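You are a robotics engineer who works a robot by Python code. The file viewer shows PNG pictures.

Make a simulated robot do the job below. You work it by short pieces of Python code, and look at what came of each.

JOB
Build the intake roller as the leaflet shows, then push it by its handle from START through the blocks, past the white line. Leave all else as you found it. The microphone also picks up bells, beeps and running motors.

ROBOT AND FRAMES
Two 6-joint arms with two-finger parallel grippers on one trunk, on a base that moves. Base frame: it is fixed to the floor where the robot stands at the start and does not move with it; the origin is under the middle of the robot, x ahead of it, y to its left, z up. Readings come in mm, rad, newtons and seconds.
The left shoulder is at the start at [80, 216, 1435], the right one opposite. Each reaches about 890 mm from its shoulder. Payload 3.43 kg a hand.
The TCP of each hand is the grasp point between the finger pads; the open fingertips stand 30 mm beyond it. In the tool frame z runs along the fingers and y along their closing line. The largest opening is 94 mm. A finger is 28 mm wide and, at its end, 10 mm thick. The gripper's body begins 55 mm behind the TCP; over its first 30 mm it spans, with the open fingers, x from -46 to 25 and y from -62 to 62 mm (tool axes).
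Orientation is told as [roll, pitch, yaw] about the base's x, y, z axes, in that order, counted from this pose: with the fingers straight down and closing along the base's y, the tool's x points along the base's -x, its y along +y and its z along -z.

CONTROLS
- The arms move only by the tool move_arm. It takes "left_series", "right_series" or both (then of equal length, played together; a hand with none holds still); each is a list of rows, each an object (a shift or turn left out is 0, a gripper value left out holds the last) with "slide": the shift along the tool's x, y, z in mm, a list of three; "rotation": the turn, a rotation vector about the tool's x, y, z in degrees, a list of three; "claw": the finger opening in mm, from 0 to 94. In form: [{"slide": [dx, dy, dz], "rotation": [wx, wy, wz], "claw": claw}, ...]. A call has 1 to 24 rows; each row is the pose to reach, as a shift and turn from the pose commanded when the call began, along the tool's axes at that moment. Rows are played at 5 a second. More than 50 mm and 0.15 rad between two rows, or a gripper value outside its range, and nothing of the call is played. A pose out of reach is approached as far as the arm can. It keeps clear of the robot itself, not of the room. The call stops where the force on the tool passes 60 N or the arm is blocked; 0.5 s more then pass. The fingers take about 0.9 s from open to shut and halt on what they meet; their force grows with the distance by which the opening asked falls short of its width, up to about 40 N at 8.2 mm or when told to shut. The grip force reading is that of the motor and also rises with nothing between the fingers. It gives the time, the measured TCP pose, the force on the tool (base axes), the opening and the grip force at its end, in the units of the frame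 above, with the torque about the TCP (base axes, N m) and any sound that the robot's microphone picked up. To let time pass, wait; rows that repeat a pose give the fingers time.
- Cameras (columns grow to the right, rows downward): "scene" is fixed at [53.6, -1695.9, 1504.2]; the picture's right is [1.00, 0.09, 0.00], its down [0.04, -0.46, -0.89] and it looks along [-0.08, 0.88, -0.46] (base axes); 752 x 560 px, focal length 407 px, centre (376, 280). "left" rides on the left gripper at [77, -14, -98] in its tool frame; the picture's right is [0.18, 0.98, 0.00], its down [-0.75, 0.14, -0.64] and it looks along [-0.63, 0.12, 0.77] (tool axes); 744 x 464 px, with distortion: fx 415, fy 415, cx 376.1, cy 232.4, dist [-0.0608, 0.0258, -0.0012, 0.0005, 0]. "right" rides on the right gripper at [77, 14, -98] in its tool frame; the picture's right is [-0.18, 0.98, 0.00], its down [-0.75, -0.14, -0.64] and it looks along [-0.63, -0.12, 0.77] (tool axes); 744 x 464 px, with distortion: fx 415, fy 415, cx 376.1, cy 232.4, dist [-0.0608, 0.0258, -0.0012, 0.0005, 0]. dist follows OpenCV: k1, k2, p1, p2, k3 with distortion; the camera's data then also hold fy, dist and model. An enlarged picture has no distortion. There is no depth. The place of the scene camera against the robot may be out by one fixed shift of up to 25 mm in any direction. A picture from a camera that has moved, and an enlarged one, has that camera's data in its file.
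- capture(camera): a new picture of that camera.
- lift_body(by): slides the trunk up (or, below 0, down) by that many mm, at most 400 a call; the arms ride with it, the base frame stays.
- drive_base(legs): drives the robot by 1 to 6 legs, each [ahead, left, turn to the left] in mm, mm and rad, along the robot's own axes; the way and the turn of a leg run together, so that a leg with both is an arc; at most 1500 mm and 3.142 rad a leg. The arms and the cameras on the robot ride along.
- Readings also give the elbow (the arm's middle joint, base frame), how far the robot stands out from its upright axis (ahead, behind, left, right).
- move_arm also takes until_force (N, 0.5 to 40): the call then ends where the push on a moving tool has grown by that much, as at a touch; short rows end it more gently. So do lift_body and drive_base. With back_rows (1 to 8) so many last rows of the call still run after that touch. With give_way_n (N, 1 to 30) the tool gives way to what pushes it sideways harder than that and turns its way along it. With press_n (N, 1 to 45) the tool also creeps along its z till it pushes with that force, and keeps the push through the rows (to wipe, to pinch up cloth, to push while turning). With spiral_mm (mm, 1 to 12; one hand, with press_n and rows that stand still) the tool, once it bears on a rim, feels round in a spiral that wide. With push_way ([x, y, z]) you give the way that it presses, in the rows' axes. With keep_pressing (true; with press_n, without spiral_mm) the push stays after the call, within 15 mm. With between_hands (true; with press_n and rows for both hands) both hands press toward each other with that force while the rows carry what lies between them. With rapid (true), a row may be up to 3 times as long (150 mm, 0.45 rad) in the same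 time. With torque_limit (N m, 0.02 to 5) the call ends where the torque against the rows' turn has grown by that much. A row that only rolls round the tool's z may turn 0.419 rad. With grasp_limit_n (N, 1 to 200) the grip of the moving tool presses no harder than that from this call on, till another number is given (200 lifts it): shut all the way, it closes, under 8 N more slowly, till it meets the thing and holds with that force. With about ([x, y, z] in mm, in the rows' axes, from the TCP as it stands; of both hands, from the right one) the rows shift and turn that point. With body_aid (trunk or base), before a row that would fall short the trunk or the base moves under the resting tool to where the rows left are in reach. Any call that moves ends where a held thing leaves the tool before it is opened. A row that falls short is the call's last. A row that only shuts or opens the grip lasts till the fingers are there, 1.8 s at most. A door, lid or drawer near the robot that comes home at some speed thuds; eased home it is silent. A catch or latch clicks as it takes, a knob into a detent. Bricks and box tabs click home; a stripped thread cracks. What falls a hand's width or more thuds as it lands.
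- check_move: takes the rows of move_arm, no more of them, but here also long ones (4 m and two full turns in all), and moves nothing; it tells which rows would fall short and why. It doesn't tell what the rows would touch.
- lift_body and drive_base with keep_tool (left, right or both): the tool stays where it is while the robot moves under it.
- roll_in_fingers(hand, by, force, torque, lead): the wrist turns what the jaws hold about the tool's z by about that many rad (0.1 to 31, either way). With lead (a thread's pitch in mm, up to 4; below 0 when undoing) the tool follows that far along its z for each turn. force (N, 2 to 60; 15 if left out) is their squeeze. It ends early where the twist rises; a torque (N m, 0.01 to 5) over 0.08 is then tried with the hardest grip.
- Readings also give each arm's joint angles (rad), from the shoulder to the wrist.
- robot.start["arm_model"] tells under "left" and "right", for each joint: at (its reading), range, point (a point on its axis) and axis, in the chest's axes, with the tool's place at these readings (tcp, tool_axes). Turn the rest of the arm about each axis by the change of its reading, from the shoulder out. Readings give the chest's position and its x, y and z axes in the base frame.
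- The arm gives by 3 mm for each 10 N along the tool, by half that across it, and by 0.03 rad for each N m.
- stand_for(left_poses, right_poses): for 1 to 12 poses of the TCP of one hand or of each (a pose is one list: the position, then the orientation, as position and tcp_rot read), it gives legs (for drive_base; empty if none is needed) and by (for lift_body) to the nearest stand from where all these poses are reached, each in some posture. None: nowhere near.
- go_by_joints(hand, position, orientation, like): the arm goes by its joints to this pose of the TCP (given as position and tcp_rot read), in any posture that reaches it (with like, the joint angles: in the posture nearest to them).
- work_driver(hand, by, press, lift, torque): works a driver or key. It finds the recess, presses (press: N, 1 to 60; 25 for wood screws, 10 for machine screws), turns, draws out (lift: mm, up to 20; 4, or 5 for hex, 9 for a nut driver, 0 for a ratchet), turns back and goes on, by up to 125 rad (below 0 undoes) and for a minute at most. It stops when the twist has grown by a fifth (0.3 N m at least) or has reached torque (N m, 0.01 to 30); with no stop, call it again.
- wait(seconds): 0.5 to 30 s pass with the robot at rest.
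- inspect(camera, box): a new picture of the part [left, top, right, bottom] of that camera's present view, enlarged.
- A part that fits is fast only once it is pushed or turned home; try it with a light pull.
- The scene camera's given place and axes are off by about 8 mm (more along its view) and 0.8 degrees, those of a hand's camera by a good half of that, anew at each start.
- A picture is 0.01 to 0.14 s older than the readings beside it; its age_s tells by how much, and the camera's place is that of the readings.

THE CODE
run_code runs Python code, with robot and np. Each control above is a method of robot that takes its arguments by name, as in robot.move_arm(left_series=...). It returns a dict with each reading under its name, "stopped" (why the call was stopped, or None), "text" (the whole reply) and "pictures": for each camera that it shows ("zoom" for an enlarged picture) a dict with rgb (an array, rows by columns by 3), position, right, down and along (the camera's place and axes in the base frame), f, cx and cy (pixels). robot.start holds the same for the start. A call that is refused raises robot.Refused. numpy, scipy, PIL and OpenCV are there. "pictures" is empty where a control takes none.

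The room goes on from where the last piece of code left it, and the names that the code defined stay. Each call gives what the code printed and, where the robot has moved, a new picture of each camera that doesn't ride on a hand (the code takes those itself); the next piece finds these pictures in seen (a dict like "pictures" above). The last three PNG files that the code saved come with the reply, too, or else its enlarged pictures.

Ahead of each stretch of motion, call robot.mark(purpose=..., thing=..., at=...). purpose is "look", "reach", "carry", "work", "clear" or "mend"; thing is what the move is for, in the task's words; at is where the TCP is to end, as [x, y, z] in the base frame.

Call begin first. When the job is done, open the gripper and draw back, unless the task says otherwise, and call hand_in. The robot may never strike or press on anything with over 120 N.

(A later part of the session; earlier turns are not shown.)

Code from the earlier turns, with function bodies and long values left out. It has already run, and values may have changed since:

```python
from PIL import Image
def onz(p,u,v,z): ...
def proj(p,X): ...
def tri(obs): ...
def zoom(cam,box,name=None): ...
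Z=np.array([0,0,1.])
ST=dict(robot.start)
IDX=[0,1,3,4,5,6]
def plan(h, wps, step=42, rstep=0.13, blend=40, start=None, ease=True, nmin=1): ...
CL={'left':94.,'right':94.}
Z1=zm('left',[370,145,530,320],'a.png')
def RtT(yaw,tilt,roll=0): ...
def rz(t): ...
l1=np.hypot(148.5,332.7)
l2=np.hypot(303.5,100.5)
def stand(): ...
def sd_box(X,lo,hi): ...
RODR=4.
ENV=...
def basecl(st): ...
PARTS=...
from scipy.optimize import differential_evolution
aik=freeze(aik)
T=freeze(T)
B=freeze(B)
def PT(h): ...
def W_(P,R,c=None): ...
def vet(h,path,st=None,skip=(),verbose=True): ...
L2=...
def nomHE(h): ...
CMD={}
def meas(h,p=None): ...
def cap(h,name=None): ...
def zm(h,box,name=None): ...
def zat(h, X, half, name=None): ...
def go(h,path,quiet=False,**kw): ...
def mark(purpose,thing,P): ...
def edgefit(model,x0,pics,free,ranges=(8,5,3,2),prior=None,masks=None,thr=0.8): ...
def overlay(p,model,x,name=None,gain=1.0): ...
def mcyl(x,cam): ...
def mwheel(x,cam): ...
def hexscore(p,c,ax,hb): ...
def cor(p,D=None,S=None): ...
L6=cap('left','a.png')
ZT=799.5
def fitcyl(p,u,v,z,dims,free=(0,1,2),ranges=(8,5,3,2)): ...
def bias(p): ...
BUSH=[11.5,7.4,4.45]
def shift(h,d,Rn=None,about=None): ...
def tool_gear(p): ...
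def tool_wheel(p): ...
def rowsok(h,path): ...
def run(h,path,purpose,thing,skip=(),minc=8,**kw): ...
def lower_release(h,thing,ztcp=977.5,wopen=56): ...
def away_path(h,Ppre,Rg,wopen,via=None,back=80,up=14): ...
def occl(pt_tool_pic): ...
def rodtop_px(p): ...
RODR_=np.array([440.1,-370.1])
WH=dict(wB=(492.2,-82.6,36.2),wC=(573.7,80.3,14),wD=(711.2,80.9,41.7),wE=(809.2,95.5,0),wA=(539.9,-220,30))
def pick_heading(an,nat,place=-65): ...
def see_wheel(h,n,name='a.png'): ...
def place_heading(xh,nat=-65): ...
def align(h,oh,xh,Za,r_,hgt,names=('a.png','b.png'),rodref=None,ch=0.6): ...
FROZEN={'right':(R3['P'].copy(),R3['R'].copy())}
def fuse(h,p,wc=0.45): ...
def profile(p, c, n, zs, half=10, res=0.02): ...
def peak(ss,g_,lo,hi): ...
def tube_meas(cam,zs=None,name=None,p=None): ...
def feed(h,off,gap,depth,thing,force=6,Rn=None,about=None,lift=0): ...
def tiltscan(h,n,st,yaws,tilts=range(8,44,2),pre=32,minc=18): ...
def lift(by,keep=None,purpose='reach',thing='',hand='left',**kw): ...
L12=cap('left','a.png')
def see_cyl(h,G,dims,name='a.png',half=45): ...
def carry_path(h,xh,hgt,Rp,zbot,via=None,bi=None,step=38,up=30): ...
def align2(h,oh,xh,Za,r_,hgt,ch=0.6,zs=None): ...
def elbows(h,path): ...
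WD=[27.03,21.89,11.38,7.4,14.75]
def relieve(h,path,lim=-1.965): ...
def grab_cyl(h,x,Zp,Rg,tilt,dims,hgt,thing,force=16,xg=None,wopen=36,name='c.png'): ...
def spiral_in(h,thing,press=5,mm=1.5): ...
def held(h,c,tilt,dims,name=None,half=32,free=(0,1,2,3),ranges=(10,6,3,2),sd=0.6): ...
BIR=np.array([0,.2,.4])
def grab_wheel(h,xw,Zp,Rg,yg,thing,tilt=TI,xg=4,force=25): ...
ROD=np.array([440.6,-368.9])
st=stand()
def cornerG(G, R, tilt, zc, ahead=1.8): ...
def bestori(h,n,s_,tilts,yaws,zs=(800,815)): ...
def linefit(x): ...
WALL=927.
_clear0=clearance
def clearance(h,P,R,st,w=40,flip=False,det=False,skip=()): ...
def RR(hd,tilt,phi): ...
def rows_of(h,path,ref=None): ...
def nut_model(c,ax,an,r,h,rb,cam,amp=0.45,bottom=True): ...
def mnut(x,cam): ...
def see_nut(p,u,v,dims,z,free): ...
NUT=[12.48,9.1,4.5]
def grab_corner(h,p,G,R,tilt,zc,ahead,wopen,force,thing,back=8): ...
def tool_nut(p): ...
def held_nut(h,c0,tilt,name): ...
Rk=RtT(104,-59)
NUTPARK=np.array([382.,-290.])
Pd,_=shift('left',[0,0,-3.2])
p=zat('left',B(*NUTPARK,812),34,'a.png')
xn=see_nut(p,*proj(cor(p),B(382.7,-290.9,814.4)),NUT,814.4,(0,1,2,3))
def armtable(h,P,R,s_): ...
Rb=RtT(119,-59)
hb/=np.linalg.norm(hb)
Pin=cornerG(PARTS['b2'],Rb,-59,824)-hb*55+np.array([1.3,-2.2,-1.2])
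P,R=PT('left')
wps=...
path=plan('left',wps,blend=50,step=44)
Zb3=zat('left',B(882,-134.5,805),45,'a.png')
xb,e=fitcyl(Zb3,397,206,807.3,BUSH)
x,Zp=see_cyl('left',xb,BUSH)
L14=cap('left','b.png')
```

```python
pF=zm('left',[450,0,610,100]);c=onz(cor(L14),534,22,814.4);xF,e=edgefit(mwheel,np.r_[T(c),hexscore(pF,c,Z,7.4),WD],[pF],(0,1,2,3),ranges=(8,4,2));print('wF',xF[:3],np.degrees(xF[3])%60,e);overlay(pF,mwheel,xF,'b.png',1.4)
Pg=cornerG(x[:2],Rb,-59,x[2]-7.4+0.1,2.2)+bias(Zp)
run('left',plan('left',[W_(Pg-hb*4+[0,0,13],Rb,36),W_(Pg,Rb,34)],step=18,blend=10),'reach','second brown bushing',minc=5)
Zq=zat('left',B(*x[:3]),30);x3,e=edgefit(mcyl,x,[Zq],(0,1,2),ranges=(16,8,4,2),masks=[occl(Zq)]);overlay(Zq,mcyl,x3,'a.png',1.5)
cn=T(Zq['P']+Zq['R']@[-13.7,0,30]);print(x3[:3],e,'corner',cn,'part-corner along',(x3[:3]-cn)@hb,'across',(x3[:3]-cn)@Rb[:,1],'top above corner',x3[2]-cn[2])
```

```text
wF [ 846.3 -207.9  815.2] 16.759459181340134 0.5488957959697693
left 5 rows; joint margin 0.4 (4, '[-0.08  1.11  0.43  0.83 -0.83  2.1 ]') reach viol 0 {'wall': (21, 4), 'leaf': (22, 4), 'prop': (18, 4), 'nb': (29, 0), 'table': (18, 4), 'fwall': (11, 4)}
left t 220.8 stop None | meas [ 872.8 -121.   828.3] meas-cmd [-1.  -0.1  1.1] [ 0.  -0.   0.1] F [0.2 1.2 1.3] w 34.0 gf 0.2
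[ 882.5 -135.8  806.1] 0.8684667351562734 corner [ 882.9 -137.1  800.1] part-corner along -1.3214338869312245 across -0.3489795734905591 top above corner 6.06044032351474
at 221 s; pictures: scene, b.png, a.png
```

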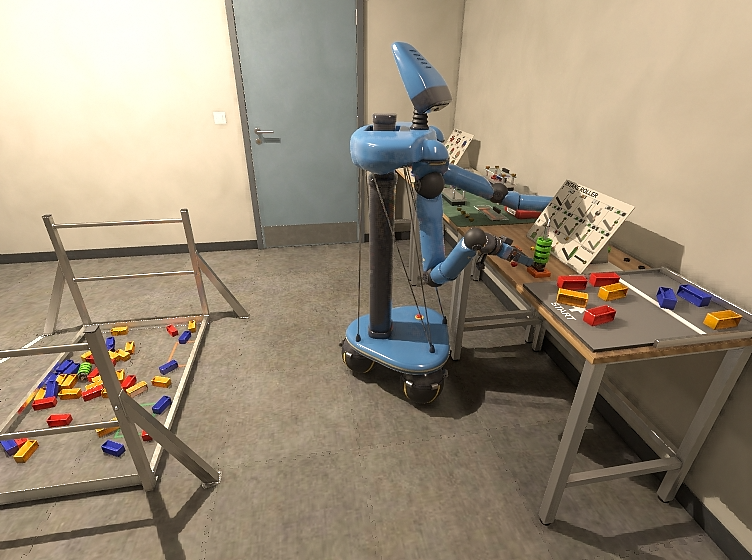

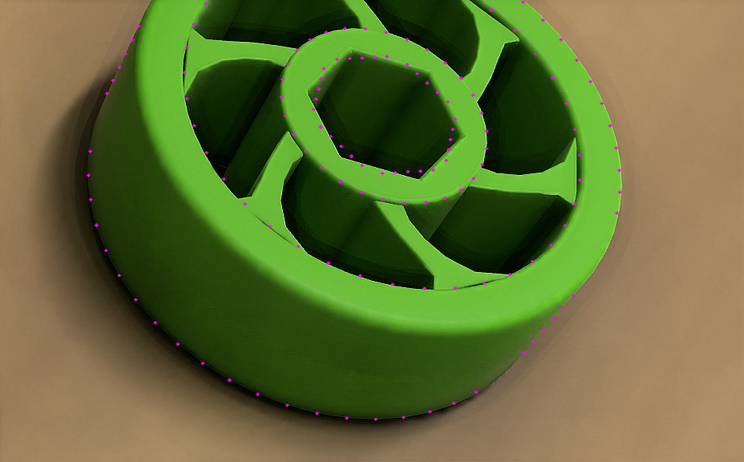

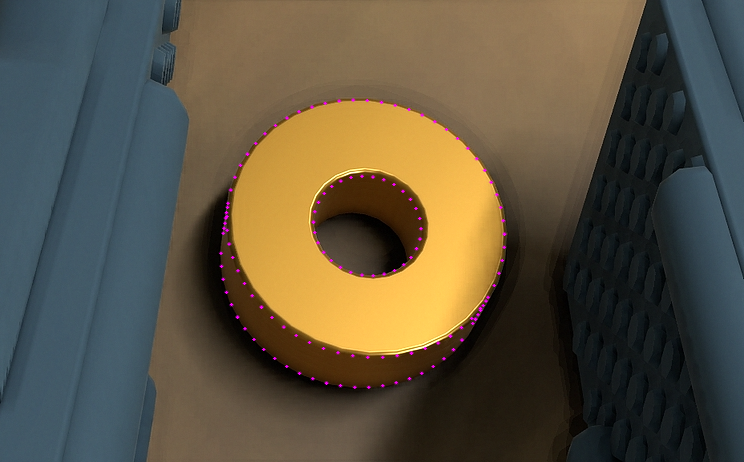

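```python
Pg2=Pg+hb*0.7+[0,0,-0.4]
go('left',[W_(Pg2,Rb,30),W_(Pg2,Rb,0),W_(Pg2,Rb,0)],grasp_limit_n=14)
c0=Zq['R'].T@(B(*x3[:3])-Zq['P'])-Rb.T@(hb*.7+[0,0,-.4]);c0[1]=-.3
xh,p=held('left',c0,-59,BUSH,'a.png',sd=1.5)
Pu=Pg2-hb*10+np.array([0,0,12]);run('left',plan('left',[W_(Pg2+[0,0,6],Rb,0),W_(Pu,Rb,0)],step=10,blend=5),'carry','second brown bushing',minc=5)
xh,p=held('left',xh[:3],np.degrees(xh[3]),BUSH,'b.png',sd=1.5)
```

```text
left t 222.5 stop None | meas [ 872.9 -121.3  827.5] meas-cmd [-1.2  0.3  0.8] [-0.1 -0.2  0.3] F [-1.5  1.2  5.4] w 22.1 gf 12.2
in tool [-8.52, -0.15, 24.79] lean [-62.4, 0.0] err 0.68
left 3 rows; joint margin 0.41 (0, '[-0.08  1.11  0.44  0.83 -0.84  2.11]') reach viol 0 {'wall': (22, 0), 'leaf': (21, 0), 'prop': (19, 0), 'table': (23, 0), 'fwall': (28, 0)}
chest moved [1.6 1.2 0.5]
left t 223.5 stop None | meas [ 869.1 -111.2  837. ] meas-cmd [-0.1  1.6 -1.8] [ 0.1 -0.   0.4] F [-0.3 -0.4  0.3] w 22.1 gf 11.7
in tool [-8.39, -0.22, 24.64] lean [-62.6, 0.0] err 0.59
at 224 s; pictures: scene, a.png, b.png
```

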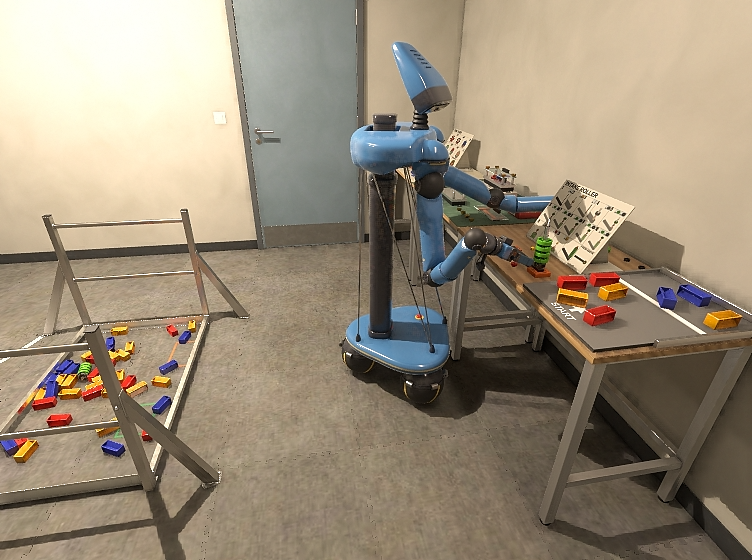

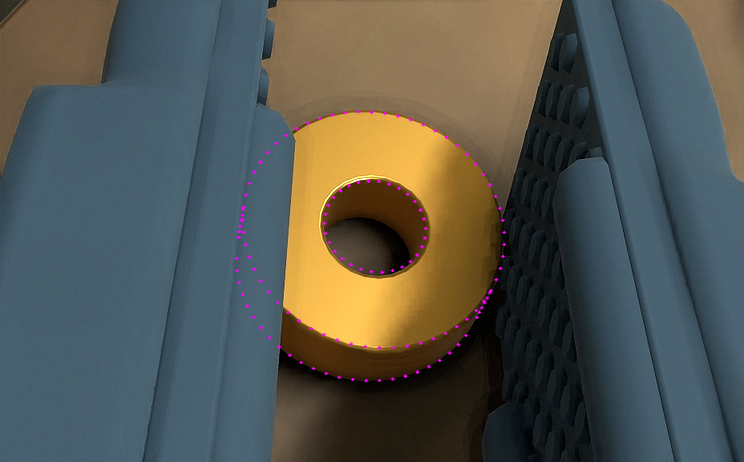

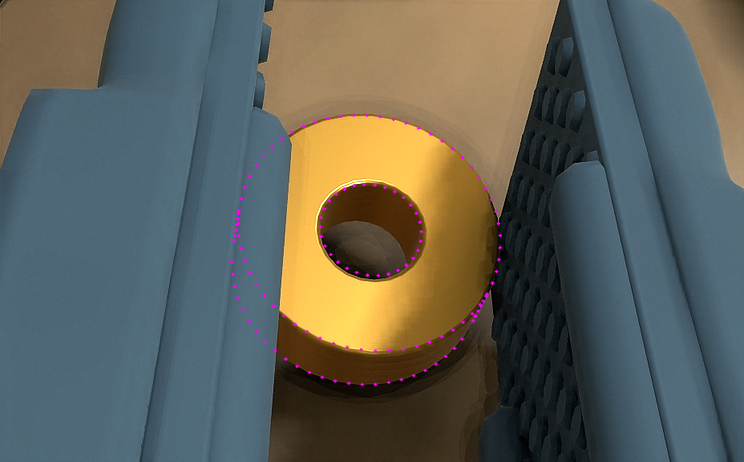

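```python
XB2=xh.copy()
Pn=Pu-hb*45+[0,0,11];run('left',plan('left',[W_(Pn,Rb,0)],step=22),'carry','second brown bushing')
BLK=np.array([(496,-504),(629,-500),(425,-604),(594,-587),(445,-716),(745,-654),(853,-655),(809,-800)],float)
ENV['blocks']=lambda X:np.hypot(np.maximum(np.linalg.norm(X[:,None,:2]-BLK[None],axis=2).min(1)-48,0),np.maximum(X[:,2]-846,0))
ENV['rail']=lambda X:np.min([sd_box(X,(480,-448,800),(925,-434,820)),sd_box(X,(908,-870,800),(927,-445,830)),sd_box(X,(333,-860,800),(925,-445,807))],0)
PARTS['wF']=(846.5,-208,68)
def search3(h,n,tl,yw,seed=0,it=30,fix=None):
    G=PARTS[n]
    def f(x,det=False):
        s_=fix[:3]+(x[3],) if fix else (x[0],x[1],np.radians(x[2]),x[3]);R=RtT(x[4],x[5]);b=basecl(s_)
        if b<0 and not det: return 200-b
        q,mar,viol,ds=clearance(h,cornerG(G,R,x[5],800),R,s_,G[2],det=True);ds['table']+=8;ds['fwall']+=8
        if det: return np.round(q[IDX],2).tolist(),{k:round(v) for k,v in ds.items() if v<32},round(b)
        return -min(min(ds.values()),b,mar*200,(q[3]-.36)*200+25,30-viol*10 if viol>0 else 99)
    so=differential_evolution(f,[(0,200),(-750,-450),(0,85),(1100,1505),yw,tl],seed=seed,maxiter=it,popsize=10,polish=False,tol=1e-3)
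    print(n,round(-so.fun,1),so.x,*f(so.x,True))
search3('right','spR2',(8,30),(-40,90));search3('right','spR2',(8,30),(-40,90),seed=1);search3('right','spR2',(-62,-56),(-150,-80))
search3('right','spR1',(8,31),(0,90));search3('right','spR1',(-62,-56),(-150,-80))
```

```text
left 4 rows; joint margin 0.68 (3, '[-0.03  0.87  0.99  0.72 -1.1   2.32]') reach viol 0 {'wall': (31, 0), 'leaf': (32, 0), 'prop': (17, 1), 'nb': (21, 3), 'table': (31, 3), 'fwall': (37, 0)}
left t 224.7 stop None | meas [847.1 -74.  848.8] meas-cmd [-0.4 -0.5 -1. ] [ 0.  -0.1  0.4] F [-0.   0.9 -0.8] w 22.1 gf 12.2
spR2 14.4 [  84.5 -645.7   48.1 1103.9    4.7   14.5] [0.28, 0.98, 1.02, -0.12, -1.77, 0.44] {'wall': 15, 'leaf': 16, 'rail': 14, 'blocks': 22, 'fwall': 31} 19
spR2 14.0 [ 119.  -519.3   22.6 1146.7   28.6   16.1] [-0.05, 0.89, 1.05, 0.01, -1.66, -0.05] {'wall': 14, 'leaf': 22, 'rail': 14, 'fwall': 23} 54
spR2 4.9 [ 134.2 -575.2   82.5 1324.  -100.8  -56. ] [1.55, 0.39, 1.1, 0.98, -1.46, 1.55] {'wall': 5, 'rail': 5, 'table': 28, 'fwall': 27} 59
spR1 16.4 [ 118.2 -730.6   72.2 1201.9   54.6   30.5] [0.66, 0.64, 1.28, 0.18, -1.42, -0.34] {'wall': 16, 'leaf': 17, 'blocks': 21, 'fwall': 26} 23
spR1 23.0 [  88.1 -542.4   70.7 1397.6 -125.3  -56. ] [1.08, 0.35, 0.92, 1.02, -0.78, 1.76] {'leaf': 32, 'prop': 23, 'rail': 23, 'table': 28, 'fwall': 29} 87
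at 225 s; pictures: scene
```

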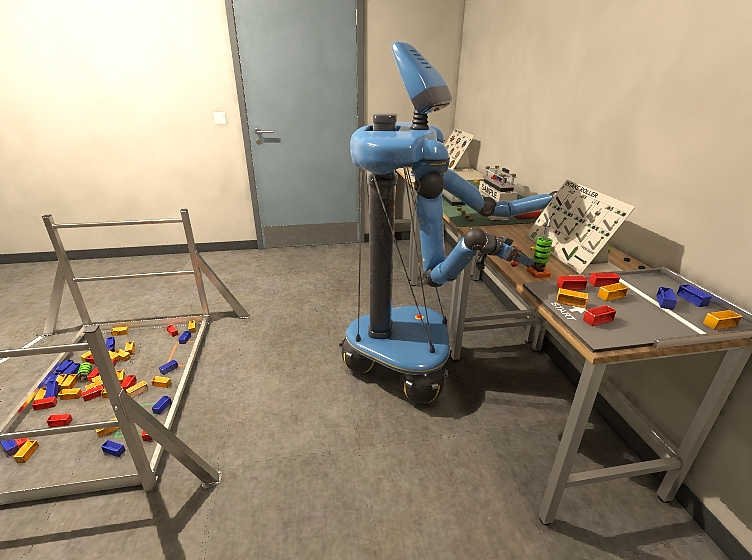

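```python
import inspect as _ins
names=['RtT','RR','W_','PT','meas','shift','tipP','cornerG','obs_pose','stand','follow','upd','lift','plan','relieve','vet','chk','run','go','mark','carry_path','away_path','descend_grip','grab_cyl','grab_wheel','grab_corner','feed','lower_release','pick_heading','place_heading','aik','clearance','basecl','armtable','bestori','search3','tiltscan','cap','zm','zoom','zat','cor','onz','onplane','tri','proj','see_cyl','fitcyl','see_wheel','see_nut','held','held2','held_nut','tube_meas','align','align2']
print(stand(), PT('left'), PT('right'))
```

```text
RtT (yaw, tilt, roll=0)
RR (hd, tilt, phi)
W_ (P, R, c=None)
PT (h)
meas (h, p=None)
shift (h, d, Rn=None, about=None)
tipP (G, R, tilt, zc, xg=None)
cornerG (G, R, tilt, zc, ahead=1.8)
obs_pose (h, yaw, tilt, dist, zc, tgt=array([ 444. , -367.5]))
stand ()
follow (keep=())
upd (r)
lift (by, keep=None, purpose='reach', thing='', hand='left', **kw)
plan (h, wps, step=42, rstep=0.13, blend=40, start=None, ease=True, nmin=1)
relieve (h, path, lim=-1.965)
vet (h, path, st=None, skip=(), verbose=True)
chk (h, path)
go (h, path, quiet=False, **kw)
mark (purpose, thing, P)
carry_path (h, xh, hgt, Rp, zbot, via=None, bi=None, step=38, up=30)
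away_path (h, Ppre, Rg, wopen, via=None, back=80, up=14)
descend_grip (h, p, G, R, tilt, zc, wopen, force, thing, xg=None, purpose='reach')
grab_cyl (h, x, Zp, Rg, tilt, dims, hgt, thing, force=16, xg=None, wopen=36, name='c.png')
grab_wheel (h, xw, Zp, Rg, yg, thing, tilt=12, xg=4, force=25)
grab_corner (h, p, G, R, tilt, zc, ahead, wopen, force, thing, back=8)
feed (h, off, gap, depth, thing, force=6, Rn=None, about=None, lift=0)
lower_release (h, thing, ztcp=977.5, wopen=56)
pick_heading (an, nat, place=-65)
place_heading (xh, nat=-65)
aik (h, P, R, st, flip=False)
clearance (h, P, R, st, w=40, flip=False, det=False, skip=())
basecl (st)
armtable (h, P, R, s_)
bestori (h, n, s_, tilts, yaws, zs=(800, 815))
search3 (h, n, tl, yw, seed=0, it=30, fix=None)
tiltscan (h, n, st, yaws, tilts=range(8, 44, 2), pre=32, minc=18)
cap (h, name=None)
zm (h, box, name=None)
zoom (cam, box, name=None)
zat (h, X, half, name=None)
cor (p, D=None, S=None)
onz (p, u, v, z)
onplane (p, u, v, n, d0)
tri (obs)
proj (p, X)
see_cyl (h, G, dims, name='a.png', half=45)
fitcyl (p, u, v, z, dims, free=(0, 1, 2), ranges=(8, 5, 3, 2))
see_wheel (h, n, name='a.png')
see_nut (p, u, v, dims, z, free)
held (h, c, tilt, dims, name=None, half=32, free=(0, 1, 2, 3), ranges=(10, 6, 3, 2), sd=0.6)
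held2 (h, mk_, x0, free, name=None, half=40, ranges=(14, 8, 4, 2), prior=None)
held_nut (h, c0, tilt, name)
tube_meas (cam, zs=None, name=None, p=None)
align (h, oh, xh, Za, r_, hgt, names=('a.png', 'b.png'), rodref=None, ch=0.6)
align2 (h, oh, xh, Za, r_, hgt, ch=0.6, zs=None)
[  38.5   87.4   -0.3 1105.6] (array([847.5, -73.4, 849.7]), array([[ 0.2, -0.9,  0.4],
       [-0.5, -0.5, -0.7],
       [ 0.9, -0. , -0.5]])) (array([ 315.9, -403.9,  904.4]), array([[-0.4, -0.2,  0.9],
       [-0.1,  1. ,  0.2],
       [-0.9, -0. , -0.4]]))
at 225 s; pictures: none, as the robot has not moved
```

```python
p=cap('scene','a.png');p=cap('left','b.png');p=cap('right','c.png')
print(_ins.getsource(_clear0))
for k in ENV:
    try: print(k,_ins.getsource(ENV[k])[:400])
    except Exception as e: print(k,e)
```

```text
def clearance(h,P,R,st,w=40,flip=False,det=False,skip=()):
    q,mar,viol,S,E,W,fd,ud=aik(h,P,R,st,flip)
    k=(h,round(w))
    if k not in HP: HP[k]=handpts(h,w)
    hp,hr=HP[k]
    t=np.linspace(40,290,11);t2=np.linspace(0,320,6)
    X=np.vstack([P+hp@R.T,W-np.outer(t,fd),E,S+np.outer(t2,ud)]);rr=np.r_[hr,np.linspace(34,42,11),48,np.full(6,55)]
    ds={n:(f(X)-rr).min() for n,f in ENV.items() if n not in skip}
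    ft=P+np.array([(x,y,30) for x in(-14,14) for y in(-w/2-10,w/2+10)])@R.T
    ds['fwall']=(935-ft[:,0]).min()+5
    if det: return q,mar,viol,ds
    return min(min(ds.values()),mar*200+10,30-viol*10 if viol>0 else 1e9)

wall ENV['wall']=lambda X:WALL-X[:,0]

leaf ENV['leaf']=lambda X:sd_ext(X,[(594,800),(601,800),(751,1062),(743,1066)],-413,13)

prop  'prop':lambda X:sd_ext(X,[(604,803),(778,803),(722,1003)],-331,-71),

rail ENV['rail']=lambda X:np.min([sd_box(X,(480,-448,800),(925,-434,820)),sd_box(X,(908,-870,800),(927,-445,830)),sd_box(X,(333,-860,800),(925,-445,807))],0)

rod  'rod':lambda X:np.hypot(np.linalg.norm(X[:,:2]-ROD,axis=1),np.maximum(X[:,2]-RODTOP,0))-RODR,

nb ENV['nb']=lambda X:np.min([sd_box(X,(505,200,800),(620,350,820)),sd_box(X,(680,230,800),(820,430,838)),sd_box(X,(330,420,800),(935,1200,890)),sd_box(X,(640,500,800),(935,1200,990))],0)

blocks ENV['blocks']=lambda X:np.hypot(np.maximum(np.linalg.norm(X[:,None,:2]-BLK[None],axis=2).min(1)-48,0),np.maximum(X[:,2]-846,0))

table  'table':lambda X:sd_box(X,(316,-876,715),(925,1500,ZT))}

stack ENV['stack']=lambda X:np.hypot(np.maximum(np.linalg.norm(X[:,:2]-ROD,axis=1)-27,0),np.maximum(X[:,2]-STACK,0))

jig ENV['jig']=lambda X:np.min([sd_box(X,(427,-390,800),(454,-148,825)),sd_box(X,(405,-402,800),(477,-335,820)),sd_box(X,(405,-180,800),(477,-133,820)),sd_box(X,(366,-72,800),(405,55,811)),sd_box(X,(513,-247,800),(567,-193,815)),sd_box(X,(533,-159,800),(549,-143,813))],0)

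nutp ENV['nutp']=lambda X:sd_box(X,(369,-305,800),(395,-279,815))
at 225 s; pictures: a.png, b.png, c.png
```

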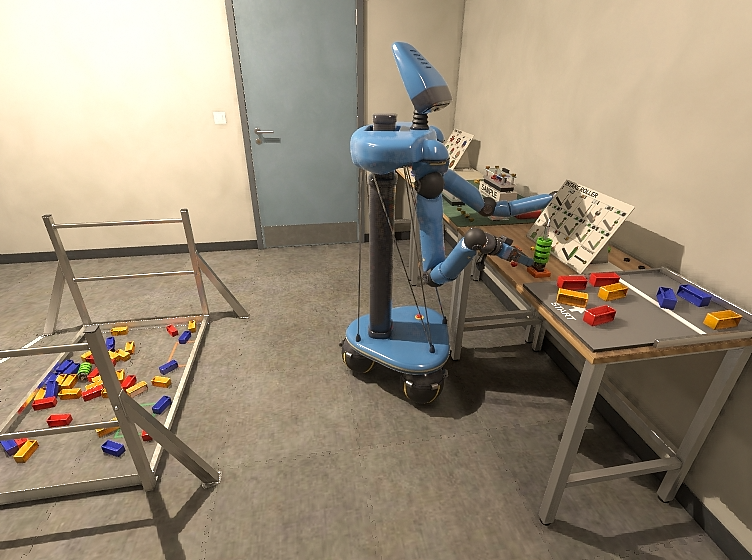

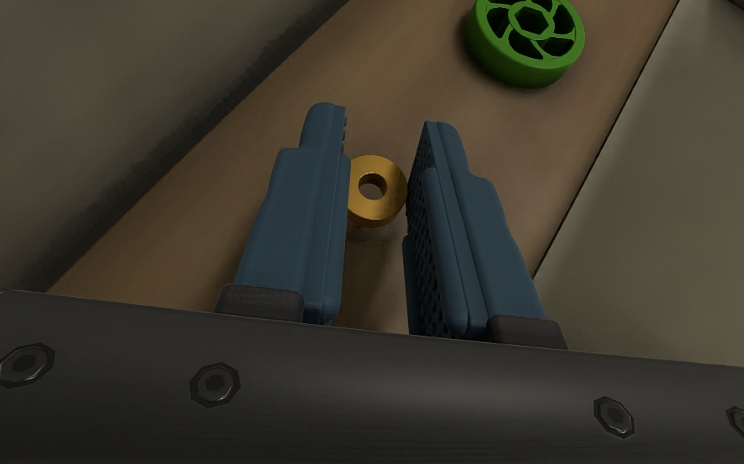

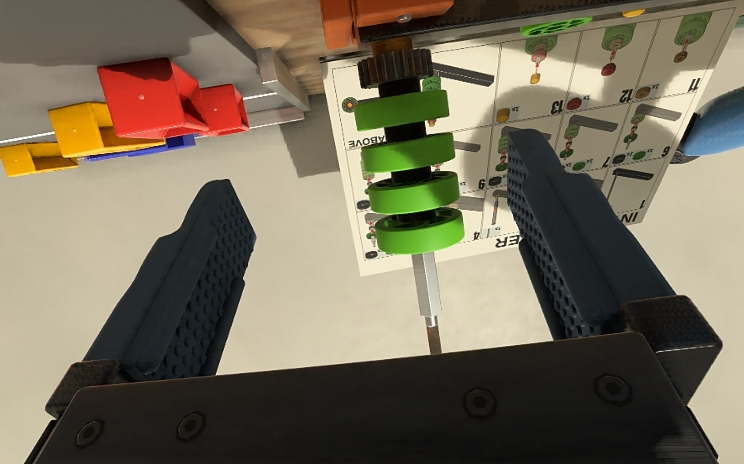

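```python
WH['wF']=(846.5,-208,0)
xwF,pF=see_wheel('left','wF','a.png')
p=zm('right',[320,0,744,280]);Image.fromarray(p['rgb'][::-1,::-1]).save('b.png')
p=zm('scene',[520,165,650,285],'c.png')
```

```text
[847.0, -208.31, 815.71, 0.93, 27.03, 21.89, 11.38, 7.4, 14.68] hex 53.1 err 0.27
at 225 s; pictures: a.png, b.png, c.png
```

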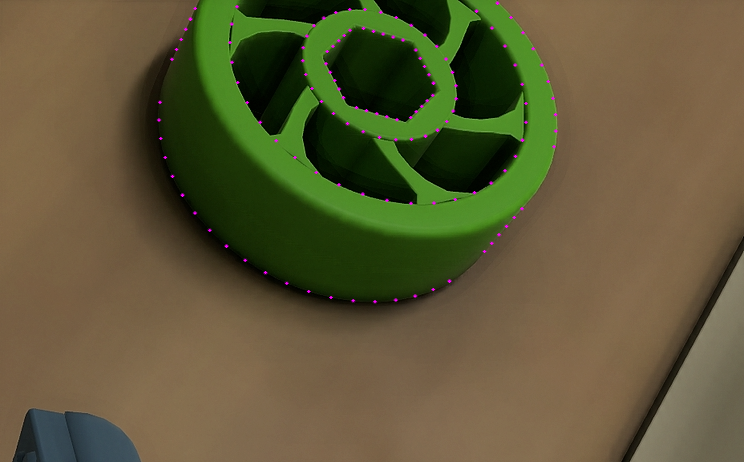

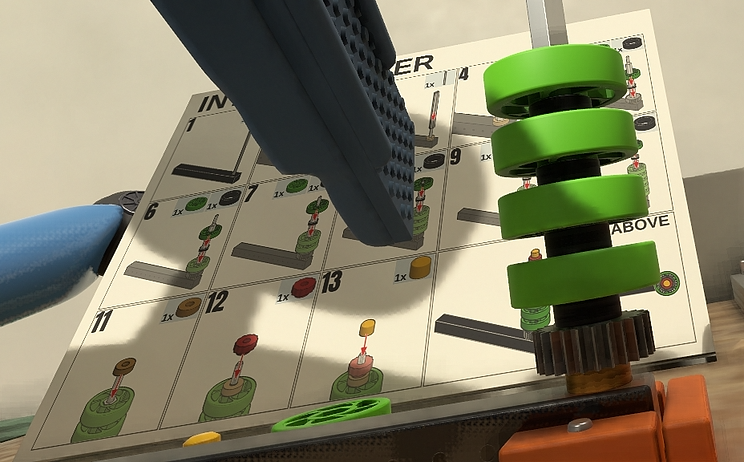

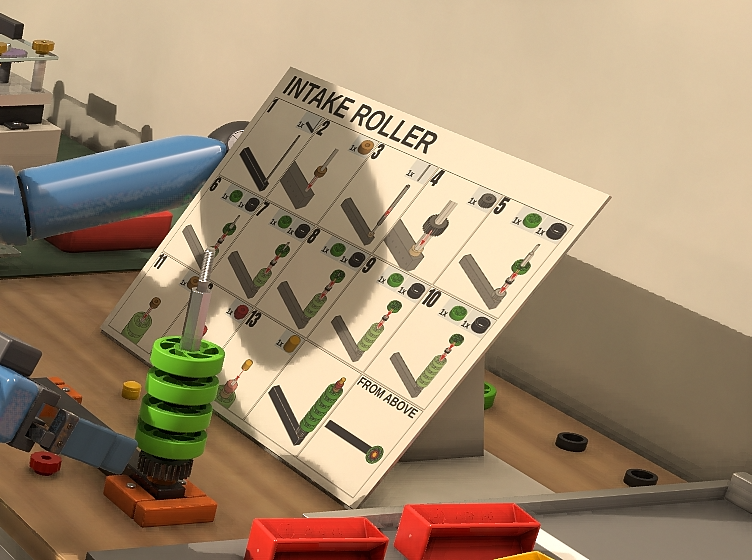

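```python
WH['wF']=(847.0,-208.3,53.1);PARTS['wF']=(847.0,-208.3,68)
s0=stand();print(s0,np.degrees(s0[2]))
P,R=PT('left')
for by in (0,60,121,160,200):
    s_=s0+[0,0,0,by];q,mar,viol,ds=clearance('left',P,R,s_,30,det=True);print(by,np.round(q[IDX],2),round(mar,2),round(viol),{k:round(v) for k,v in ds.items() if v<50})
s_=s0+[0,0,0,121]
CL['left']=0
path=plan('left',[W_((795,35,868),Rb),W_((690,95,905),Rb),W_((540,10,915),Rb)])
vet('left',path,s_)
print(CL, ST['left_joint angles'], ST['right_joint angles'])
print(robot.start['text'][:1500] if 'text' in robot.start else robot.start.keys())
```

```text
[  38.5   87.4   -0.3 1105.6] -16.60313229174077
0 [-0.   0.9  1.   0.7 -1.1  2.3] 0.68 0 {'wall': 48, 'prop': 22, 'nb': 21, 'table': 31, 'fwall': 42}
60 [-0.   0.8  0.8  0.8 -1.   2.2] 0.81 0 {'wall': 48, 'prop': 22, 'table': 41, 'fwall': 42}
121 [-0.   0.9  0.6  0.9 -0.8  2. ] 0.54 0 {'wall': 48, 'prop': 22, 'table': 41, 'fwall': 42}
160 [-0.   1.   0.2  1.1 -0.7  1.7] 0.18 8 {'wall': 48, 'leaf': 49, 'prop': 22, 'table': 41, 'fwall': 42}
200 [-0.   0.9  0.2  1.2 -0.7  1.6] 0.18 27 {'wall': 48, 'leaf': 48, 'prop': 22, 'table': 41, 'fwall': 42}
left 12 rows; joint margin 0.32 (11, '[-0.08 -0.05  2.25  0.6  -1.34  2.58]') reach viol 0 {'prop': (30, 0), 'table': (17, 8)}
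{'left': 0, 'right': 94.0} [-0.028, 0.866, 0.0, 0.995, 0.71, -1.093, 2.323] [1.016, 0.145, 0.0, 2.375, 1.236, -1.869, -0.653]
time: 0.0
left_position: [460.3, -29.6, 997.5]
left_tcp_rot: [-0.001, 0.0, 0.0]
left_wrist_force: [-0.4, 0.0, -0.9]
left_ft_torque: [-0.01, 0.0, -0.01]
left_gripper_width: 94.0
left_gripper_force: 0.1
left_joint angles: [-0.572, 0.318, 0.0, 1.689, 0.0, -2.007, 0.572]
left_elbow: [202.4, 133.5, 1100.6]
right_position: [377.0, -469.0, 951.1]
right_tcp_rot: [0.003, 0.002, 0.0]
right_wrist_force: [1.0, -0.4, -0.2]
right_ft_torque: [-0.03, 0.02, -0.03]
right_gripper_width: 94.0
right_gripper_force: 0.1
right_joint angles: [0.707, 0.119, 0.0, 1.808, 0.0, -1.927, -0.707]
right_elbow: [141.6, -266.5, 1083.7]
trunk travel left (down, up): [-767.0, 73.0]
robot x, y, heading: [0.4, -1.5, 0.007]
stands out: [514.0, 332.0, 312.0, 531.0]
chest position: [0.1, -0.8, 1434.3]
chest axes: [[1.0, 0.0, -0.0002], [0.0, 1.0, 0.0001], [0.0002, -0.0001, 1.0]]
at 225 s; pictures: none, as the robot has not moved
```

```python
print(l1,l2,BIR,RODR_,RODR,WALL,ZT)
def show(h,P,R,s_,w=36,skip=()):
    q,mar,viol,ds=clearance(h,P,R,s_,w,det=True,skip=skip);print(np.round(q[IDX],2).tolist(),'mar',round(mar,2),'viol',round(viol),{k:round(v) for k,v in ds.items() if v<40})
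for sB in [(140,-585,38),(130,-600,30),(120,-610,25),(140,-600,45),(100,-560,20)]:
    print('stand',sB,'base',round(basecl((sB[0],sB[1],np.radians(sB[2]),1200))))
    for n,tl,yw in [('spR2',range(8,32,2),range(-30,70,5)),('spR1',range(10,34,2),range(10,100,5)),('wF',list(range(-62,-48,3))+list(range(20,36,3)),list(range(-110,-60,5))+list(range(50,110,5)))]:
        out=[]
        for z in (1110,1170,1230,1290):
            s_=(sB[0],sB[1],np.radians(sB[2]),z);out.append((z,bestori('right',n,s_,tl,yw)))
        print('  ',n,out)
```

```text
364.33712410348744 319.7068970166268 [0.  0.2 0.4] [ 440.1 -370.1] 4.0 927.0 799.5
stand (140, -585, 38) base 26
   spR2 [(1110, (-22, 'blocks', 26, -25)), (1170, (14, 'rail', 16, 15)), (1230, (14, 'rail', 16, 20)), (1290, (14, 'rail', 16, 25))]
   spR1 [(1110, (2, 'wall', 20, 65)), (1170, (11, 'wall', 28, 60)), (1230, (14, 'wall', 32, 60)), (1290, (14, 'wall', 32, 60))]
   wF [(1110, (7, 'wall', -50, -80)), (1170, (21, 'blocks', -53, -90)), (1230, (23, 'prop', -56, -90)), (1290, (12, 'leaf', -56, -95))]
stand (130, -600, 30) base -8
   spR2 [(1110, (14, 'wall', 14, 5)), (1170, (14, 'rail', 16, 15)), (1230, (14, 'rail', 16, 20)), (1290, (14, 'rail', 16, 25))]
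   spR1 [(1110, (11, 'wall', 28, 60)), (1170, (14, 'leaf', 32, 55)), (1230, (14, 'wall', 32, 60)), (1290, (14, 'leaf', 32, 60))]
   wF [(1110, (24, 'prop', -53, -90)), (1170, (17, 'prop', -56, -95)), (1230, (3, 'leaf', -56, -105)), (1290, (-99,))]
stand (120, -610, 25) base -25
   spR2 [(1110, (14, 'rail', 16, 15)), (1170, (14, 'rail', 16, 20)), (1230, (14, 'rail', 16, 25)), (1290, (13, 'rail', 22, 35))]
   spR1 [(1110, (15, 'leaf', 32, 55)), (1170, (14, 'wall', 32, 60)), (1230, (14, 'wall', 32, 60)), (1290, (-99,))]
   wF [(1110, (12, 'prop', -56, -100)), (1170, (1, 'prop', -59, -105)), (1230, (-99,)), (1290, (-99,))]
stand (140, -600, 45) base 27
   spR2 [(1110, (-40, 'blocks', 30, -25)), (1170, (13, 'blocks', 14, 5)), (1230, (14, 'rail', 16, 20)), (1290, (14, 'rail', 16, 25))]
   spR1 [(1110, (0, 'blocks', 16, 60)), (1170, (7, 'wall', 24, 60)), (1230, (14, 'wall', 32, 60)), (1290, (14, 'wall', 32, 60))]
   wF [(1110, (-1, 'leaf', 35, 105)), (1170, (16, 'wall', -53, -85)), (1230, (23, 'prop', -56, -90)), (1290, (22, 'prop', -59, -90))]
stand (100, -560, 20) base 21
   spR2 [(1110, (14, 'rail', 16, 25)), (1170, (14, 'rail', 18, 30)), (1230, (13, 'rail', 20, 35)), (1290, (11, 'rail', 28, 50))]
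   spR1 [(1110, (14, 'wall', 32, 60)), (1170, (13, 'leaf', 32, 60)), (1230, (-6, 'leaf', 32, 50)), (1290, (-99,))]
   wF [(1110, (10, 'prop', -59, -100)), (1170, (-7, 'prop', -59, -110)), (1230, (-99,)), (1290, (-99,))]
at 225 s; pictures: none, as the robot has not moved
```

```python
def placescan(h,s_,tilt,yaws,zs=(975,1035)):
    ok=[]
    for y in yaws:
        R=RtT(y,tilt);os_=[clearance(h,cornerG(ROD,R,tilt,z),R,s_,40,det=True,skip=('rod','stack')) for z in zs]
        m=min(o[1] for o in os_);v=max(o[2] for o in os_);c=min(min(o[3].values()) for o in os_)
        if m>0.03 and v==0 and c>20: ok.append(y)
    return (ok[0],ok[-1]) if ok else None
for sB in [(140,-585,38),(140,-600,45),(150,-610,50)]:
  print(sB,round(basecl((sB[0],sB[1],np.radians(sB[2]),1250))))
  for z in (1230,1290,1330,1370,1410,1450,1500):
    s_=(sB[0],sB[1],np.radians(sB[2]),z)
    print(z,'place16',placescan('right',s_,16,range(-20,160,5)),'place30',placescan('right',s_,30,range(-20,160,5)),'place-56',placescan('right',s_,-56,range(-200,-20,5)),'| pick',
      bestori('right','spR2',s_,range(10,32,2),range(-10,70,5)),bestori('right','spR1',s_,range(20,32,2),range(30,90,5)),bestori('right','wF',s_,range(-62,-48,3),range(-110,-60,5)),bestori('right','wA',s_,range(12,32,2),range(30,110,10)))
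```

```text
(140, -585, 38) 19
1230 place16 None place30 None place-56 None | pick (14, 'rail', 16, 20) (12, 'wall', 30, 60) (23, 'prop', -56, -90) (2, 'stack', 20, 100)
1290 place16 None place30 None place-56 (-155, -60) | pick (14, 'rail', 16, 25) (11, 'leaf', 30, 60) (12, 'leaf', -56, -95) (19, 'leaf', 28, 90)
1330 place16 None place30 None place-56 (-160, -55) | pick (14, 'rail', 18, 30) (9, 'wall', 30, 65) (-7, 'leaf', -59, -110) (19, 'leaf', 24, 90)
1370 place16 None place30 None place-56 (-165, -45) | pick (14, 'rail', 18, 30) (9, 'wall', 30, 65) (-99,) (19, 'leaf', 24, 90)
1410 place16 None place30 (35, 110) place-56 (-170, -40) | pick (14, 'rail', 18, 30) (-99,) (-99,) (19, 'leaf', 24, 90)
1450 place16 None place30 (20, 125) place-56 (-175, -35) | pick (11, 'rail', 28, 25) (-99,) (-99,) (20, 'leaf', 12, 90)
1500 place16 (15, 130) place30 (0, 145) place-56 (-185, -30) | pick (-99,) (-99,) (-99,) (22, 'leaf', 22, 80)
(140, -600, 45) 21
1230 place16 None place30 None place-56 None | pick (14, 'rail', 16, 20) (12, 'wall', 30, 60) (23, 'prop', -56, -90) (-1, 'stack', 18, 100)
1290 place16 None place30 None place-56 None | pick (14, 'rail', 16, 25) (12, 'wall', 30, 60) (22, 'prop', -59, -90) (19, 'leaf', 28, 90)
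1330 place16 None place30 None place-56 (-160, -55) | pick (14, 'leaf', 16, 25) (9, 'wall', 30, 65) (10, 'prop', -59, -100) (19, 'leaf', 24, 90)
1370 place16 None place30 None place-56 (-165, -45) | pick (14, 'rail', 18, 30) (9, 'wall', 30, 65) (-99,) (19, 'leaf', 24, 90)
1410 place16 None place30 (40, 110) place-56 (-170, -40) | pick (14, 'rail', 18, 30) (3, 'leaf', 30, 60) (-99,) (19, 'leaf', 24, 90)
1450 place16 None place30 (20, 125) place-56 (-175, -35) | pick (13, 'rail', 22, 35) (-99,) (-99,) (20, 'leaf', 16, 90)
1500 place16 (15, 130) place30 (5, 145) place-56 (-180, -30) | pick (-99,) (-99,) (-99,) (22, 'leaf', 22, 80)
(150, -610, 50) 13
1230 place16 None place30 None place-56 None | pick (14, 'rail', 16, 15) (12, 'wall', 30, 60) (23, 'prop', -56, -90) (-3, 'blocks', 16, 100)
1290 place16 None place30 None place-56 None | pick (14, 'rail', 16, 20) (12, 'wall', 30, 60) (22, 'prop', -59, -90) (19, 'leaf', 26, 90)
1330 place16 None place30 None place-56 (-155, -50) | pick (14, 'rail', 16, 25) (11, 'leaf', 30, 60) (16, 'prop', -59, -95) (20, 'rod', 30, 80)
1370 place16 None place30 None place-56 (-160, -45) | pick (14, 'rail', 18, 30) (9, 'wall', 30, 65) (0, 'leaf', -59, -105) (20, 'rod', 30, 80)
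1410 place16 None place30 (45, 110) place-56 (-165, -40) | pick (14, 'rail', 18, 30) (9, 'wall', 30, 65) (-99,) (20, 'rod', 30, 80)
1450 place16 None place30 (25, 130) place-56 (-170, -35) | pick (14, 'rail', 18, 30) (-19, 'leaf', 30, 45) (-99,) (20, 'rod', 30, 80)
1500 place16 (20, 135) place30 (10, 145) place-56 (-175, -30) | pick (-99,) (-99,) (-99,) (22, 'leaf', 22, 80)
at 225 s; pictures: none, as the robot has not moved
```

```python
SB=(143,-602,np.radians(46))
def camview(h,P,R,X):
    c,M=nomHE(h);C=P+R@c;d=M@(R.T@(np.array(X)-C));return 376+415*d[0]/d[2],232+415*d[1]/d[2],np.linalg.norm(np.array(X)-C),C
def fobs(x,zs=(1226,1350,1500),det=False):
    P=np.array(x[:3]);R=RtT(x[3]+180,x[4])@rz(np.radians(x[5]));pen=0;info=[]
    for z in zs:
        s_=SB+(z,);q,mar,viol,ds=clearance('left',P,R,s_,30,det=True);pen+=max(0,.12-mar)*400+viol+max(0,50-min(ds.values()));info.append(np.round(q[IDX],2).tolist())
    u,v,D,C=camview('left',P,R,(ROD[0],ROD[1],995));az=np.degrees(np.arctan2(ROD[1]-C[1],ROD[0]-C[0]));el=np.degrees(np.arcsin((C[2]-995)/D))
    pen+=max(0,abs(u-376)-290)*.3+max(0,50-v)*.3+max(0,v-230)*.3
    if 270<u<520: pen+=max(0,v-70)*.3
    cost=pen+abs(az+15)*.3+max(0,el-15)*.6+abs(D-270)*.03+abs(x[5])*.05+abs(x[4]+75)*.03
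    if det: print(np.round(x,0),'uv',round(u),round(v),'D',round(D),'az',round(az),'el',round(el),'pen',round(pen,1),info)
    return cost
for seed in (0,1):
    so=differential_evolution(fobs,[(120,380),(-420,-100),(940,1120),(-70,70),(-110,-50),(-40,40)],seed=seed,maxiter=40,popsize=10,polish=False);fobs(so.x,det=True)
so=differential_evolution(lambda x:fobs(x,(1480,)),[(120,380),(-420,-100),(940,1120),(-70,70),(-110,-50),(-40,40)],seed=0,maxiter=40,popsize=10,polish=False);fobs(so.x,(1480,),det=True)
```

```text
[ 290. -300.  959.    7.  -98.   -0.] uv 529 66 D 270 az -15 el 6 pen 0.0 [[0.2, -0.81, 2.43, 1.71, -0.88, 1.53], [0.2, -0.72, 2.01, 1.96, -0.97, 1.11], [0.2, -0.48, 1.36, 2.17, -1.17, 0.7]]
[ 286. -340.  969.  -14. -100.    1.] uv 358 54 D 269 az -15 el 7 pen 0.0 [[0.35, -0.7, 2.41, 1.72, -1.38, 1.67], [0.35, -0.64, 2.0, 1.77, -1.45, 1.31], [0.35, -0.43, 1.35, 1.8, -1.54, 0.89]]
[ 281. -279.  980.   22.  -87.   -0.] uv 651 94 D 270 az -15 el 14 pen 0.0 [[-0.11, -0.68, 1.76, 2.49, -0.53, 0.56]]
at 225 s; pictures: none, as the robot has not moved
```

```python
def fobs(x,zs=(1226,1350,1500),det=False):
    P=np.array(x[:3]);R=RtT(x[3]+180,x[4])@rz(np.radians(x[5]));pen=0;info=[]
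    for z in zs:
        s_=SB+(z,);q,mar,viol,ds=clearance('left',P,R,s_,30,det=True);pen+=max(0,.15-mar)*400+viol+max(0,50-min(ds.values()))+max(0,-.4-q[1])*30;info.append(np.round(q[IDX],2).tolist())
    u,v,D,C=camview('left',P,R,(ROD[0],ROD[1],995));az=np.degrees(np.arctan2(ROD[1]-C[1],ROD[0]-C[0]));el=np.degrees(np.arcsin((C[2]-995)/D))
    pen+=max(0,abs(u-376)-280)*.3+max(0,60-v)*.3+max(0,v-230)*.3
    if 270<u<520: pen+=max(0,v-70)*.3
    cost=pen+abs(az+30)*.3+max(0,el-15)*.6+abs(D-260)*.03+abs(x[5])*.05+abs(x[4]+75)*.03
    if det: print(np.round(x,0),'uv',round(u),round(v),'D',round(D),'az',round(az),'el',round(el),'pen',round(pen,1),info)
    return cost
for seed in (0,1):
    so=differential_evolution(fobs,[(120,400),(-420,-100),(940,1120),(-70,70),(-110,-50),(-40,40)],seed=seed,maxiter=50,popsize=10,polish=False);fobs(so.x,det=True)
for x in [(330,-260,975,-5,-88,0),(335,-250,975,-10,-88,0),(345,-240,985,-15,-85,0)]: fobs(x,det=True)
```

```text
[ 331. -257.  997.  -15.  -98.   21.] uv 520 80 D 259 az -30 el 14 pen 0.0 [[0.32, -0.36, 2.35, 1.63, -1.35, 1.6], [0.32, -0.4, 1.98, 1.71, -1.39, 1.19], [0.32, -0.26, 1.38, 1.77, -1.47, 0.73]]
[ 304. -303.  991.  -30.  -94.    1.] uv 352 68 D 263 az -30 el 15 pen 0.0 [[0.36, -0.35, 2.37, 1.69, -1.65, 2.01], [0.36, -0.4, 2.01, 1.65, -1.69, 1.6], [0.36, -0.27, 1.42, 1.58, -1.71, 1.13]]
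[ 330 -260  975   -5  -88    0] uv 573 69 D 250 az -33 el 14 pen 24.4 [[0.27, -0.47, 2.46, 1.36, -1.21, 2.04], [0.27, -0.51, 2.09, 1.53, -1.16, 1.6], [0.27, -0.38, 1.51, 1.72, -1.19, 1.11]]
[ 335 -250  975  -10  -88    0] uv 570 66 D 254 az -37 el 14 pen 0.9 [[0.31, -0.38, 2.41, 1.41, -1.33, 2.05], [0.31, -0.43, 2.04, 1.52, -1.28, 1.63], [0.31, -0.31, 1.47, 1.66, -1.29, 1.15]]
[ 345 -240  985  -15  -85    0] uv 568 72 D 256 az -43 el 17 pen 0.0 [[0.3, -0.26, 2.39, 1.39, -1.44, 2.15], [0.3, -0.34, 2.05, 1.45, -1.38, 1.73], [0.3, -0.26, 1.5, 1.55, -1.35, 1.25]]
at 225 s; pictures: none, as the robot has not moved
```

```python
def leg_to(s0,s1):
    th=s1[2]-s0[2];d=rz(-s0[2])[:2,:2]@(np.array(s1[:2])-np.array(s0[:2]))
    Vm=np.eye(2) if abs(th)<1e-6 else np.array([[np.sin(th),-(1-np.cos(th))],[1-np.cos(th),np.sin(th)]])/th
    v=np.linalg.solve(Vm,d);return [float(v[0]),float(v[1]),float(th)]
def along_leg(s0,leg,t):
    th=leg[2]*t;Vm=np.eye(2) if abs(th)<1e-6 else np.array([[np.sin(th),-(1-np.cos(th))],[1-np.cos(th),np.sin(th)]])/th
    d=rz(s0[2])[:2,:2]@Vm@(np.array(leg[:2])*t);return np.array([s0[0]+d[0],s0[1]+d[1],s0[2]+th,s0[3]])
def ride(P,R,s0,s1):
    M=rz(s1[2]-s0[2]);return np.array([s1[0],s1[1],s1[3]])+M@(np.array(P)-np.array([s0[0],s0[1],s0[3]])),M@R
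def simdrive(s0,leg,poses,n=11):
    for t in np.linspace(0,1,n):
        s_=along_leg(s0,leg,t);o=[]
        for h,(P,R,w) in poses.items():
            P2,R2=ride(P,R,s0,s_);q,mar,viol,ds=clearance(h,P2,R2,s_,w,det=True);k=min(ds,key=ds.get);o.append((h,np.round(P2).tolist(),k,round(ds[k])))
        print(round(t,1),np.round(s_[:2]),round(np.degrees(s_[2])),'base',round(basecl(s_)),o)
sA=stand()+[0,0,0,123];sB=np.array(SB+(sA[3],));leg=leg_to(sA,sB);print(leg)
OBSL=(np.array([335,-250,980.]),RtT(170,-87))
PlA,RlA=ride(*OBSL,sB,sA);print(PlA)
Pr,Rr=PT('right');Pr=Pr+[0,0,123]
simdrive(sA,leg,{'left':(PlA,RlA,30),'right':(Pr,Rr,94)})
path=plan('left',[W_((795,35,870),Rb),W_((690,95,915),Rb),W_(PlA,RlA)]);vet('left',path,sA)
```

```text
[-77.63575264240657, -729.0474118822967, 1.0926307805524598]
[439.4  78.9 980. ]
0.0 [38. 87.] -17 base 34 [('left', [439.0, 79.0, 980.0], 'table', 104), ('right', [316.0, -404.0, 1027.0], 'rod', 134)]
0.1 [14. 18.] -10 base 71 [('left', [413.0, 54.0, 980.0], 'table', 127), ('right', [343.0, -440.0, 1027.0], 'rod', 111)]
0.2 [ -3. -53.] -4 base 105 [('left', [390.0, 26.0, 980.0], 'jig', 128), ('right', [374.0, -472.0, 1027.0], 'rod', 97)]
0.3 [ -12. -126.] 2 base 145 [('left', [370.0, -5.0, 980.0], 'jig', 127), ('right', [409.0, -502.0, 1027.0], 'rod', 96)]
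0.4 [ -13. -199.] 8 base 181 [('left', [354.0, -37.0, 980.0], 'jig', 132), ('right', [446.0, -527.0, 1027.0], 'rod', 107)]
0.5 [  -6. -272.] 15 base 178 [('left', [341.0, -71.0, 980.0], 'table', 138), ('right', [486.0, -548.0, 1027.0], 'table', 77)]
0.6 [   9. -344.] 21 base 158 [('left', [332.0, -106.0, 980.0], 'table', 140), ('right', [528.0, -564.0, 1027.0], 'table', 48)]
0.7 [  32. -413.] 27 base 132 [('left', [327.0, -142.0, 980.0], 'table', 142), ('right', [572.0, -576.0, 1027.0], 'blocks', 29)]
0.8 [  62. -480.] 33 base 100 [('left', [326.0, -178.0, 980.0], 'table', 143), ('right', [617.0, -583.0, 1027.0], 'blocks', 6)]
0.9 [  99. -543.] 40 base 63 [('left', [328.0, -214.0, 980.0], 'table', 143), ('right', [662.0, -585.0, 1027.0], 'blocks', -13)]
1.0 [ 143. -602.] 46 base 21 [('left', [335.0, -250.0, 980.0], 'stack', 123), ('right', [707.0, -582.0, 1027.0], 'blocks', -18)]
left 14 rows; joint margin 0.14 (13, '[ 0.3  -0.37  2.42  1.39 -1.34  2.08]') reach viol 0 {'prop': (30, 0), 'table': (19, 7)}
at 225 s; pictures: none, as the robot has not moved
```

```python
s0=stand();P,R=PT('left')
for by in (0,40,80,120,150,185):
    show('left',P+[0,0,by],R,s0+[0,0,0,by],30)
sA=s0+[0,0,0,185];sB=np.array(SB+(sA[3],));leg=leg_to(sA,sB)
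PlA,RlA=ride(*OBSL,sB,sA)
Pr,Rr=PT('right');Pr=Pr+[0,0,185]
simdrive(sA,leg,{'left':(PlA,RlA,30),'right':(Pr,Rr,94)},6)
path=plan('left',[W_((805,45,1034),Rb),W_((700,105,1025),Rb),W_(PlA,RlA)],start=W_(P+[0,0,185],R)[:2],blend=60);vet('left',path,sA)
for t in (28,30,32):
  for y in (50,55,60,65):
    print(t,y,end=' ');show('right',cornerG(PARTS['spR1'],RtT(y,t),t,800),RtT(y,t),sB,34)
```

```text
[-0.03, 0.87, 0.99, 0.72, -1.1, 2.32] mar 0.68 viol 0 {'prop': 22, 'nb': 21, 'table': 31}
[-0.03, 0.87, 0.99, 0.72, -1.1, 2.32] mar 0.68 viol 0 {'prop': 29}
[-0.03, 0.87, 0.99, 0.72, -1.1, 2.32] mar 0.68 viol 0 {'leaf': 29, 'prop': 37}
[-0.03, 0.87, 0.99, 0.72, -1.1, 2.32] mar 0.68 viol 0 {'leaf': 11}
[-0.03, 0.87, 0.99, 0.72, -1.1, 2.32] mar 0.68 viol 0 {'leaf': 6}
[-0.03, 0.87, 0.99, 0.72, -1.1, 2.32] mar 0.68 viol 0 {'leaf': 4}
0.0 [38. 87.] -17 base 34 [('left', [439.0, 79.0, 980.0], 'table', 133), ('right', [316.0, -404.0, 1089.0], 'rod', 154)]
0.2 [ -3. -53.] -4 base 105 [('left', [390.0, 26.0, 980.0], 'jig', 128), ('right', [374.0, -472.0, 1089.0], 'rod', 120)]
0.4 [ -13. -199.] 8 base 181 [('left', [354.0, -37.0, 980.0], 'jig', 132), ('right', [446.0, -527.0, 1089.0], 'rod', 127)]
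0.6 [   9. -344.] 21 base 151 [('left', [332.0, -106.0, 980.0], 'table', 140), ('right', [528.0, -564.0, 1089.0], 'blocks', 100)]
0.8 [  62. -480.] 33 base 93 [('left', [326.0, -178.0, 980.0], 'table', 143), ('right', [617.0, -583.0, 1089.0], 'blocks', 58)]
1.0 [ 143. -602.] 46 base 14 [('left', [335.0, -250.0, 980.0], 'stack', 123), ('right', [707.0, -582.0, 1089.0], 'blocks', 44)]
left 14 rows; joint margin 0.31 (13, '[ 0.3  -0.42  2.25  1.44 -1.31  1.86]') reach viol 0 {'leaf': (1, 0)}
28 50 [0.22, 0.57, 1.15, 0.14, -1.25, -0.3] mar 0.76 viol 0 {'wall': 17, 'leaf': -1, 'prop': 36, 'table': 31, 'fwall': 19}
28 55 [0.24, 0.58, 1.13, 0.19, -1.26, -0.41] mar 0.75 viol 0 {'wall': 14, 'leaf': 5, 'prop': 38, 'table': 31, 'fwall': 19}
28 60 [0.25, 0.59, 1.11, 0.24, -1.27, -0.51] mar 0.74 viol 0 {'wall': 11, 'leaf': 11, 'prop': 39, 'table': 31, 'fwall': 19}
28 65 [0.26, 0.6, 1.08, 0.28, -1.28, -0.62] mar 0.72 viol 0 {'wall': 8, 'leaf': 17, 'table': 31, 'fwall': 20}
30 50 [0.22, 0.54, 1.18, 0.15, -1.22, -0.31] mar 0.79 viol 0 {'wall': 19, 'leaf': 2, 'prop': 34, 'table': 31, 'fwall': 19}
30 55 [0.24, 0.55, 1.16, 0.21, -1.23, -0.42] mar 0.77 viol 0 {'wall': 16, 'leaf': 9, 'prop': 36, 'table': 31, 'fwall': 19}
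30 60 [0.26, 0.57, 1.14, 0.26, -1.25, -0.53] mar 0.76 viol 0 {'wall': 12, 'leaf': 15, 'prop': 38, 'table': 31, 'fwall': 20}
30 65 [0.27, 0.58, 1.11, 0.3, -1.26, -0.63] mar 0.74 viol 0 {'wall': 9, 'leaf': 21, 'table': 31, 'fwall': 20}
32 50 [0.23, 0.52, 1.21, 0.17, -1.19, -0.32] mar 0.81 viol 0 {'wall': 21, 'leaf': 4, 'prop': 32, 'table': 30, 'fwall': 19}
32 55 [0.25, 0.53, 1.19, 0.22, -1.21, -0.43] mar 0.8 viol 0 {'wall': 17, 'leaf': 12, 'prop': 35, 'table': 30, 'fwall': 19}
32 60 [0.26, 0.54, 1.16, 0.28, -1.22, -0.54] mar 0.79 viol 0 {'wall': 14, 'leaf': 20, 'prop': 37, 'rail': 39, 'table': 30, 'fwall': 20}
32 65 [0.28, 0.56, 1.13, 0.33, -1.24, -0.64] mar 0.77 viol 0 {'wall': 10, 'leaf': 26, 'rail': 39, 'table': 30, 'fwall': 20}
at 225 s; pictures: none, as the robot has not moved
```

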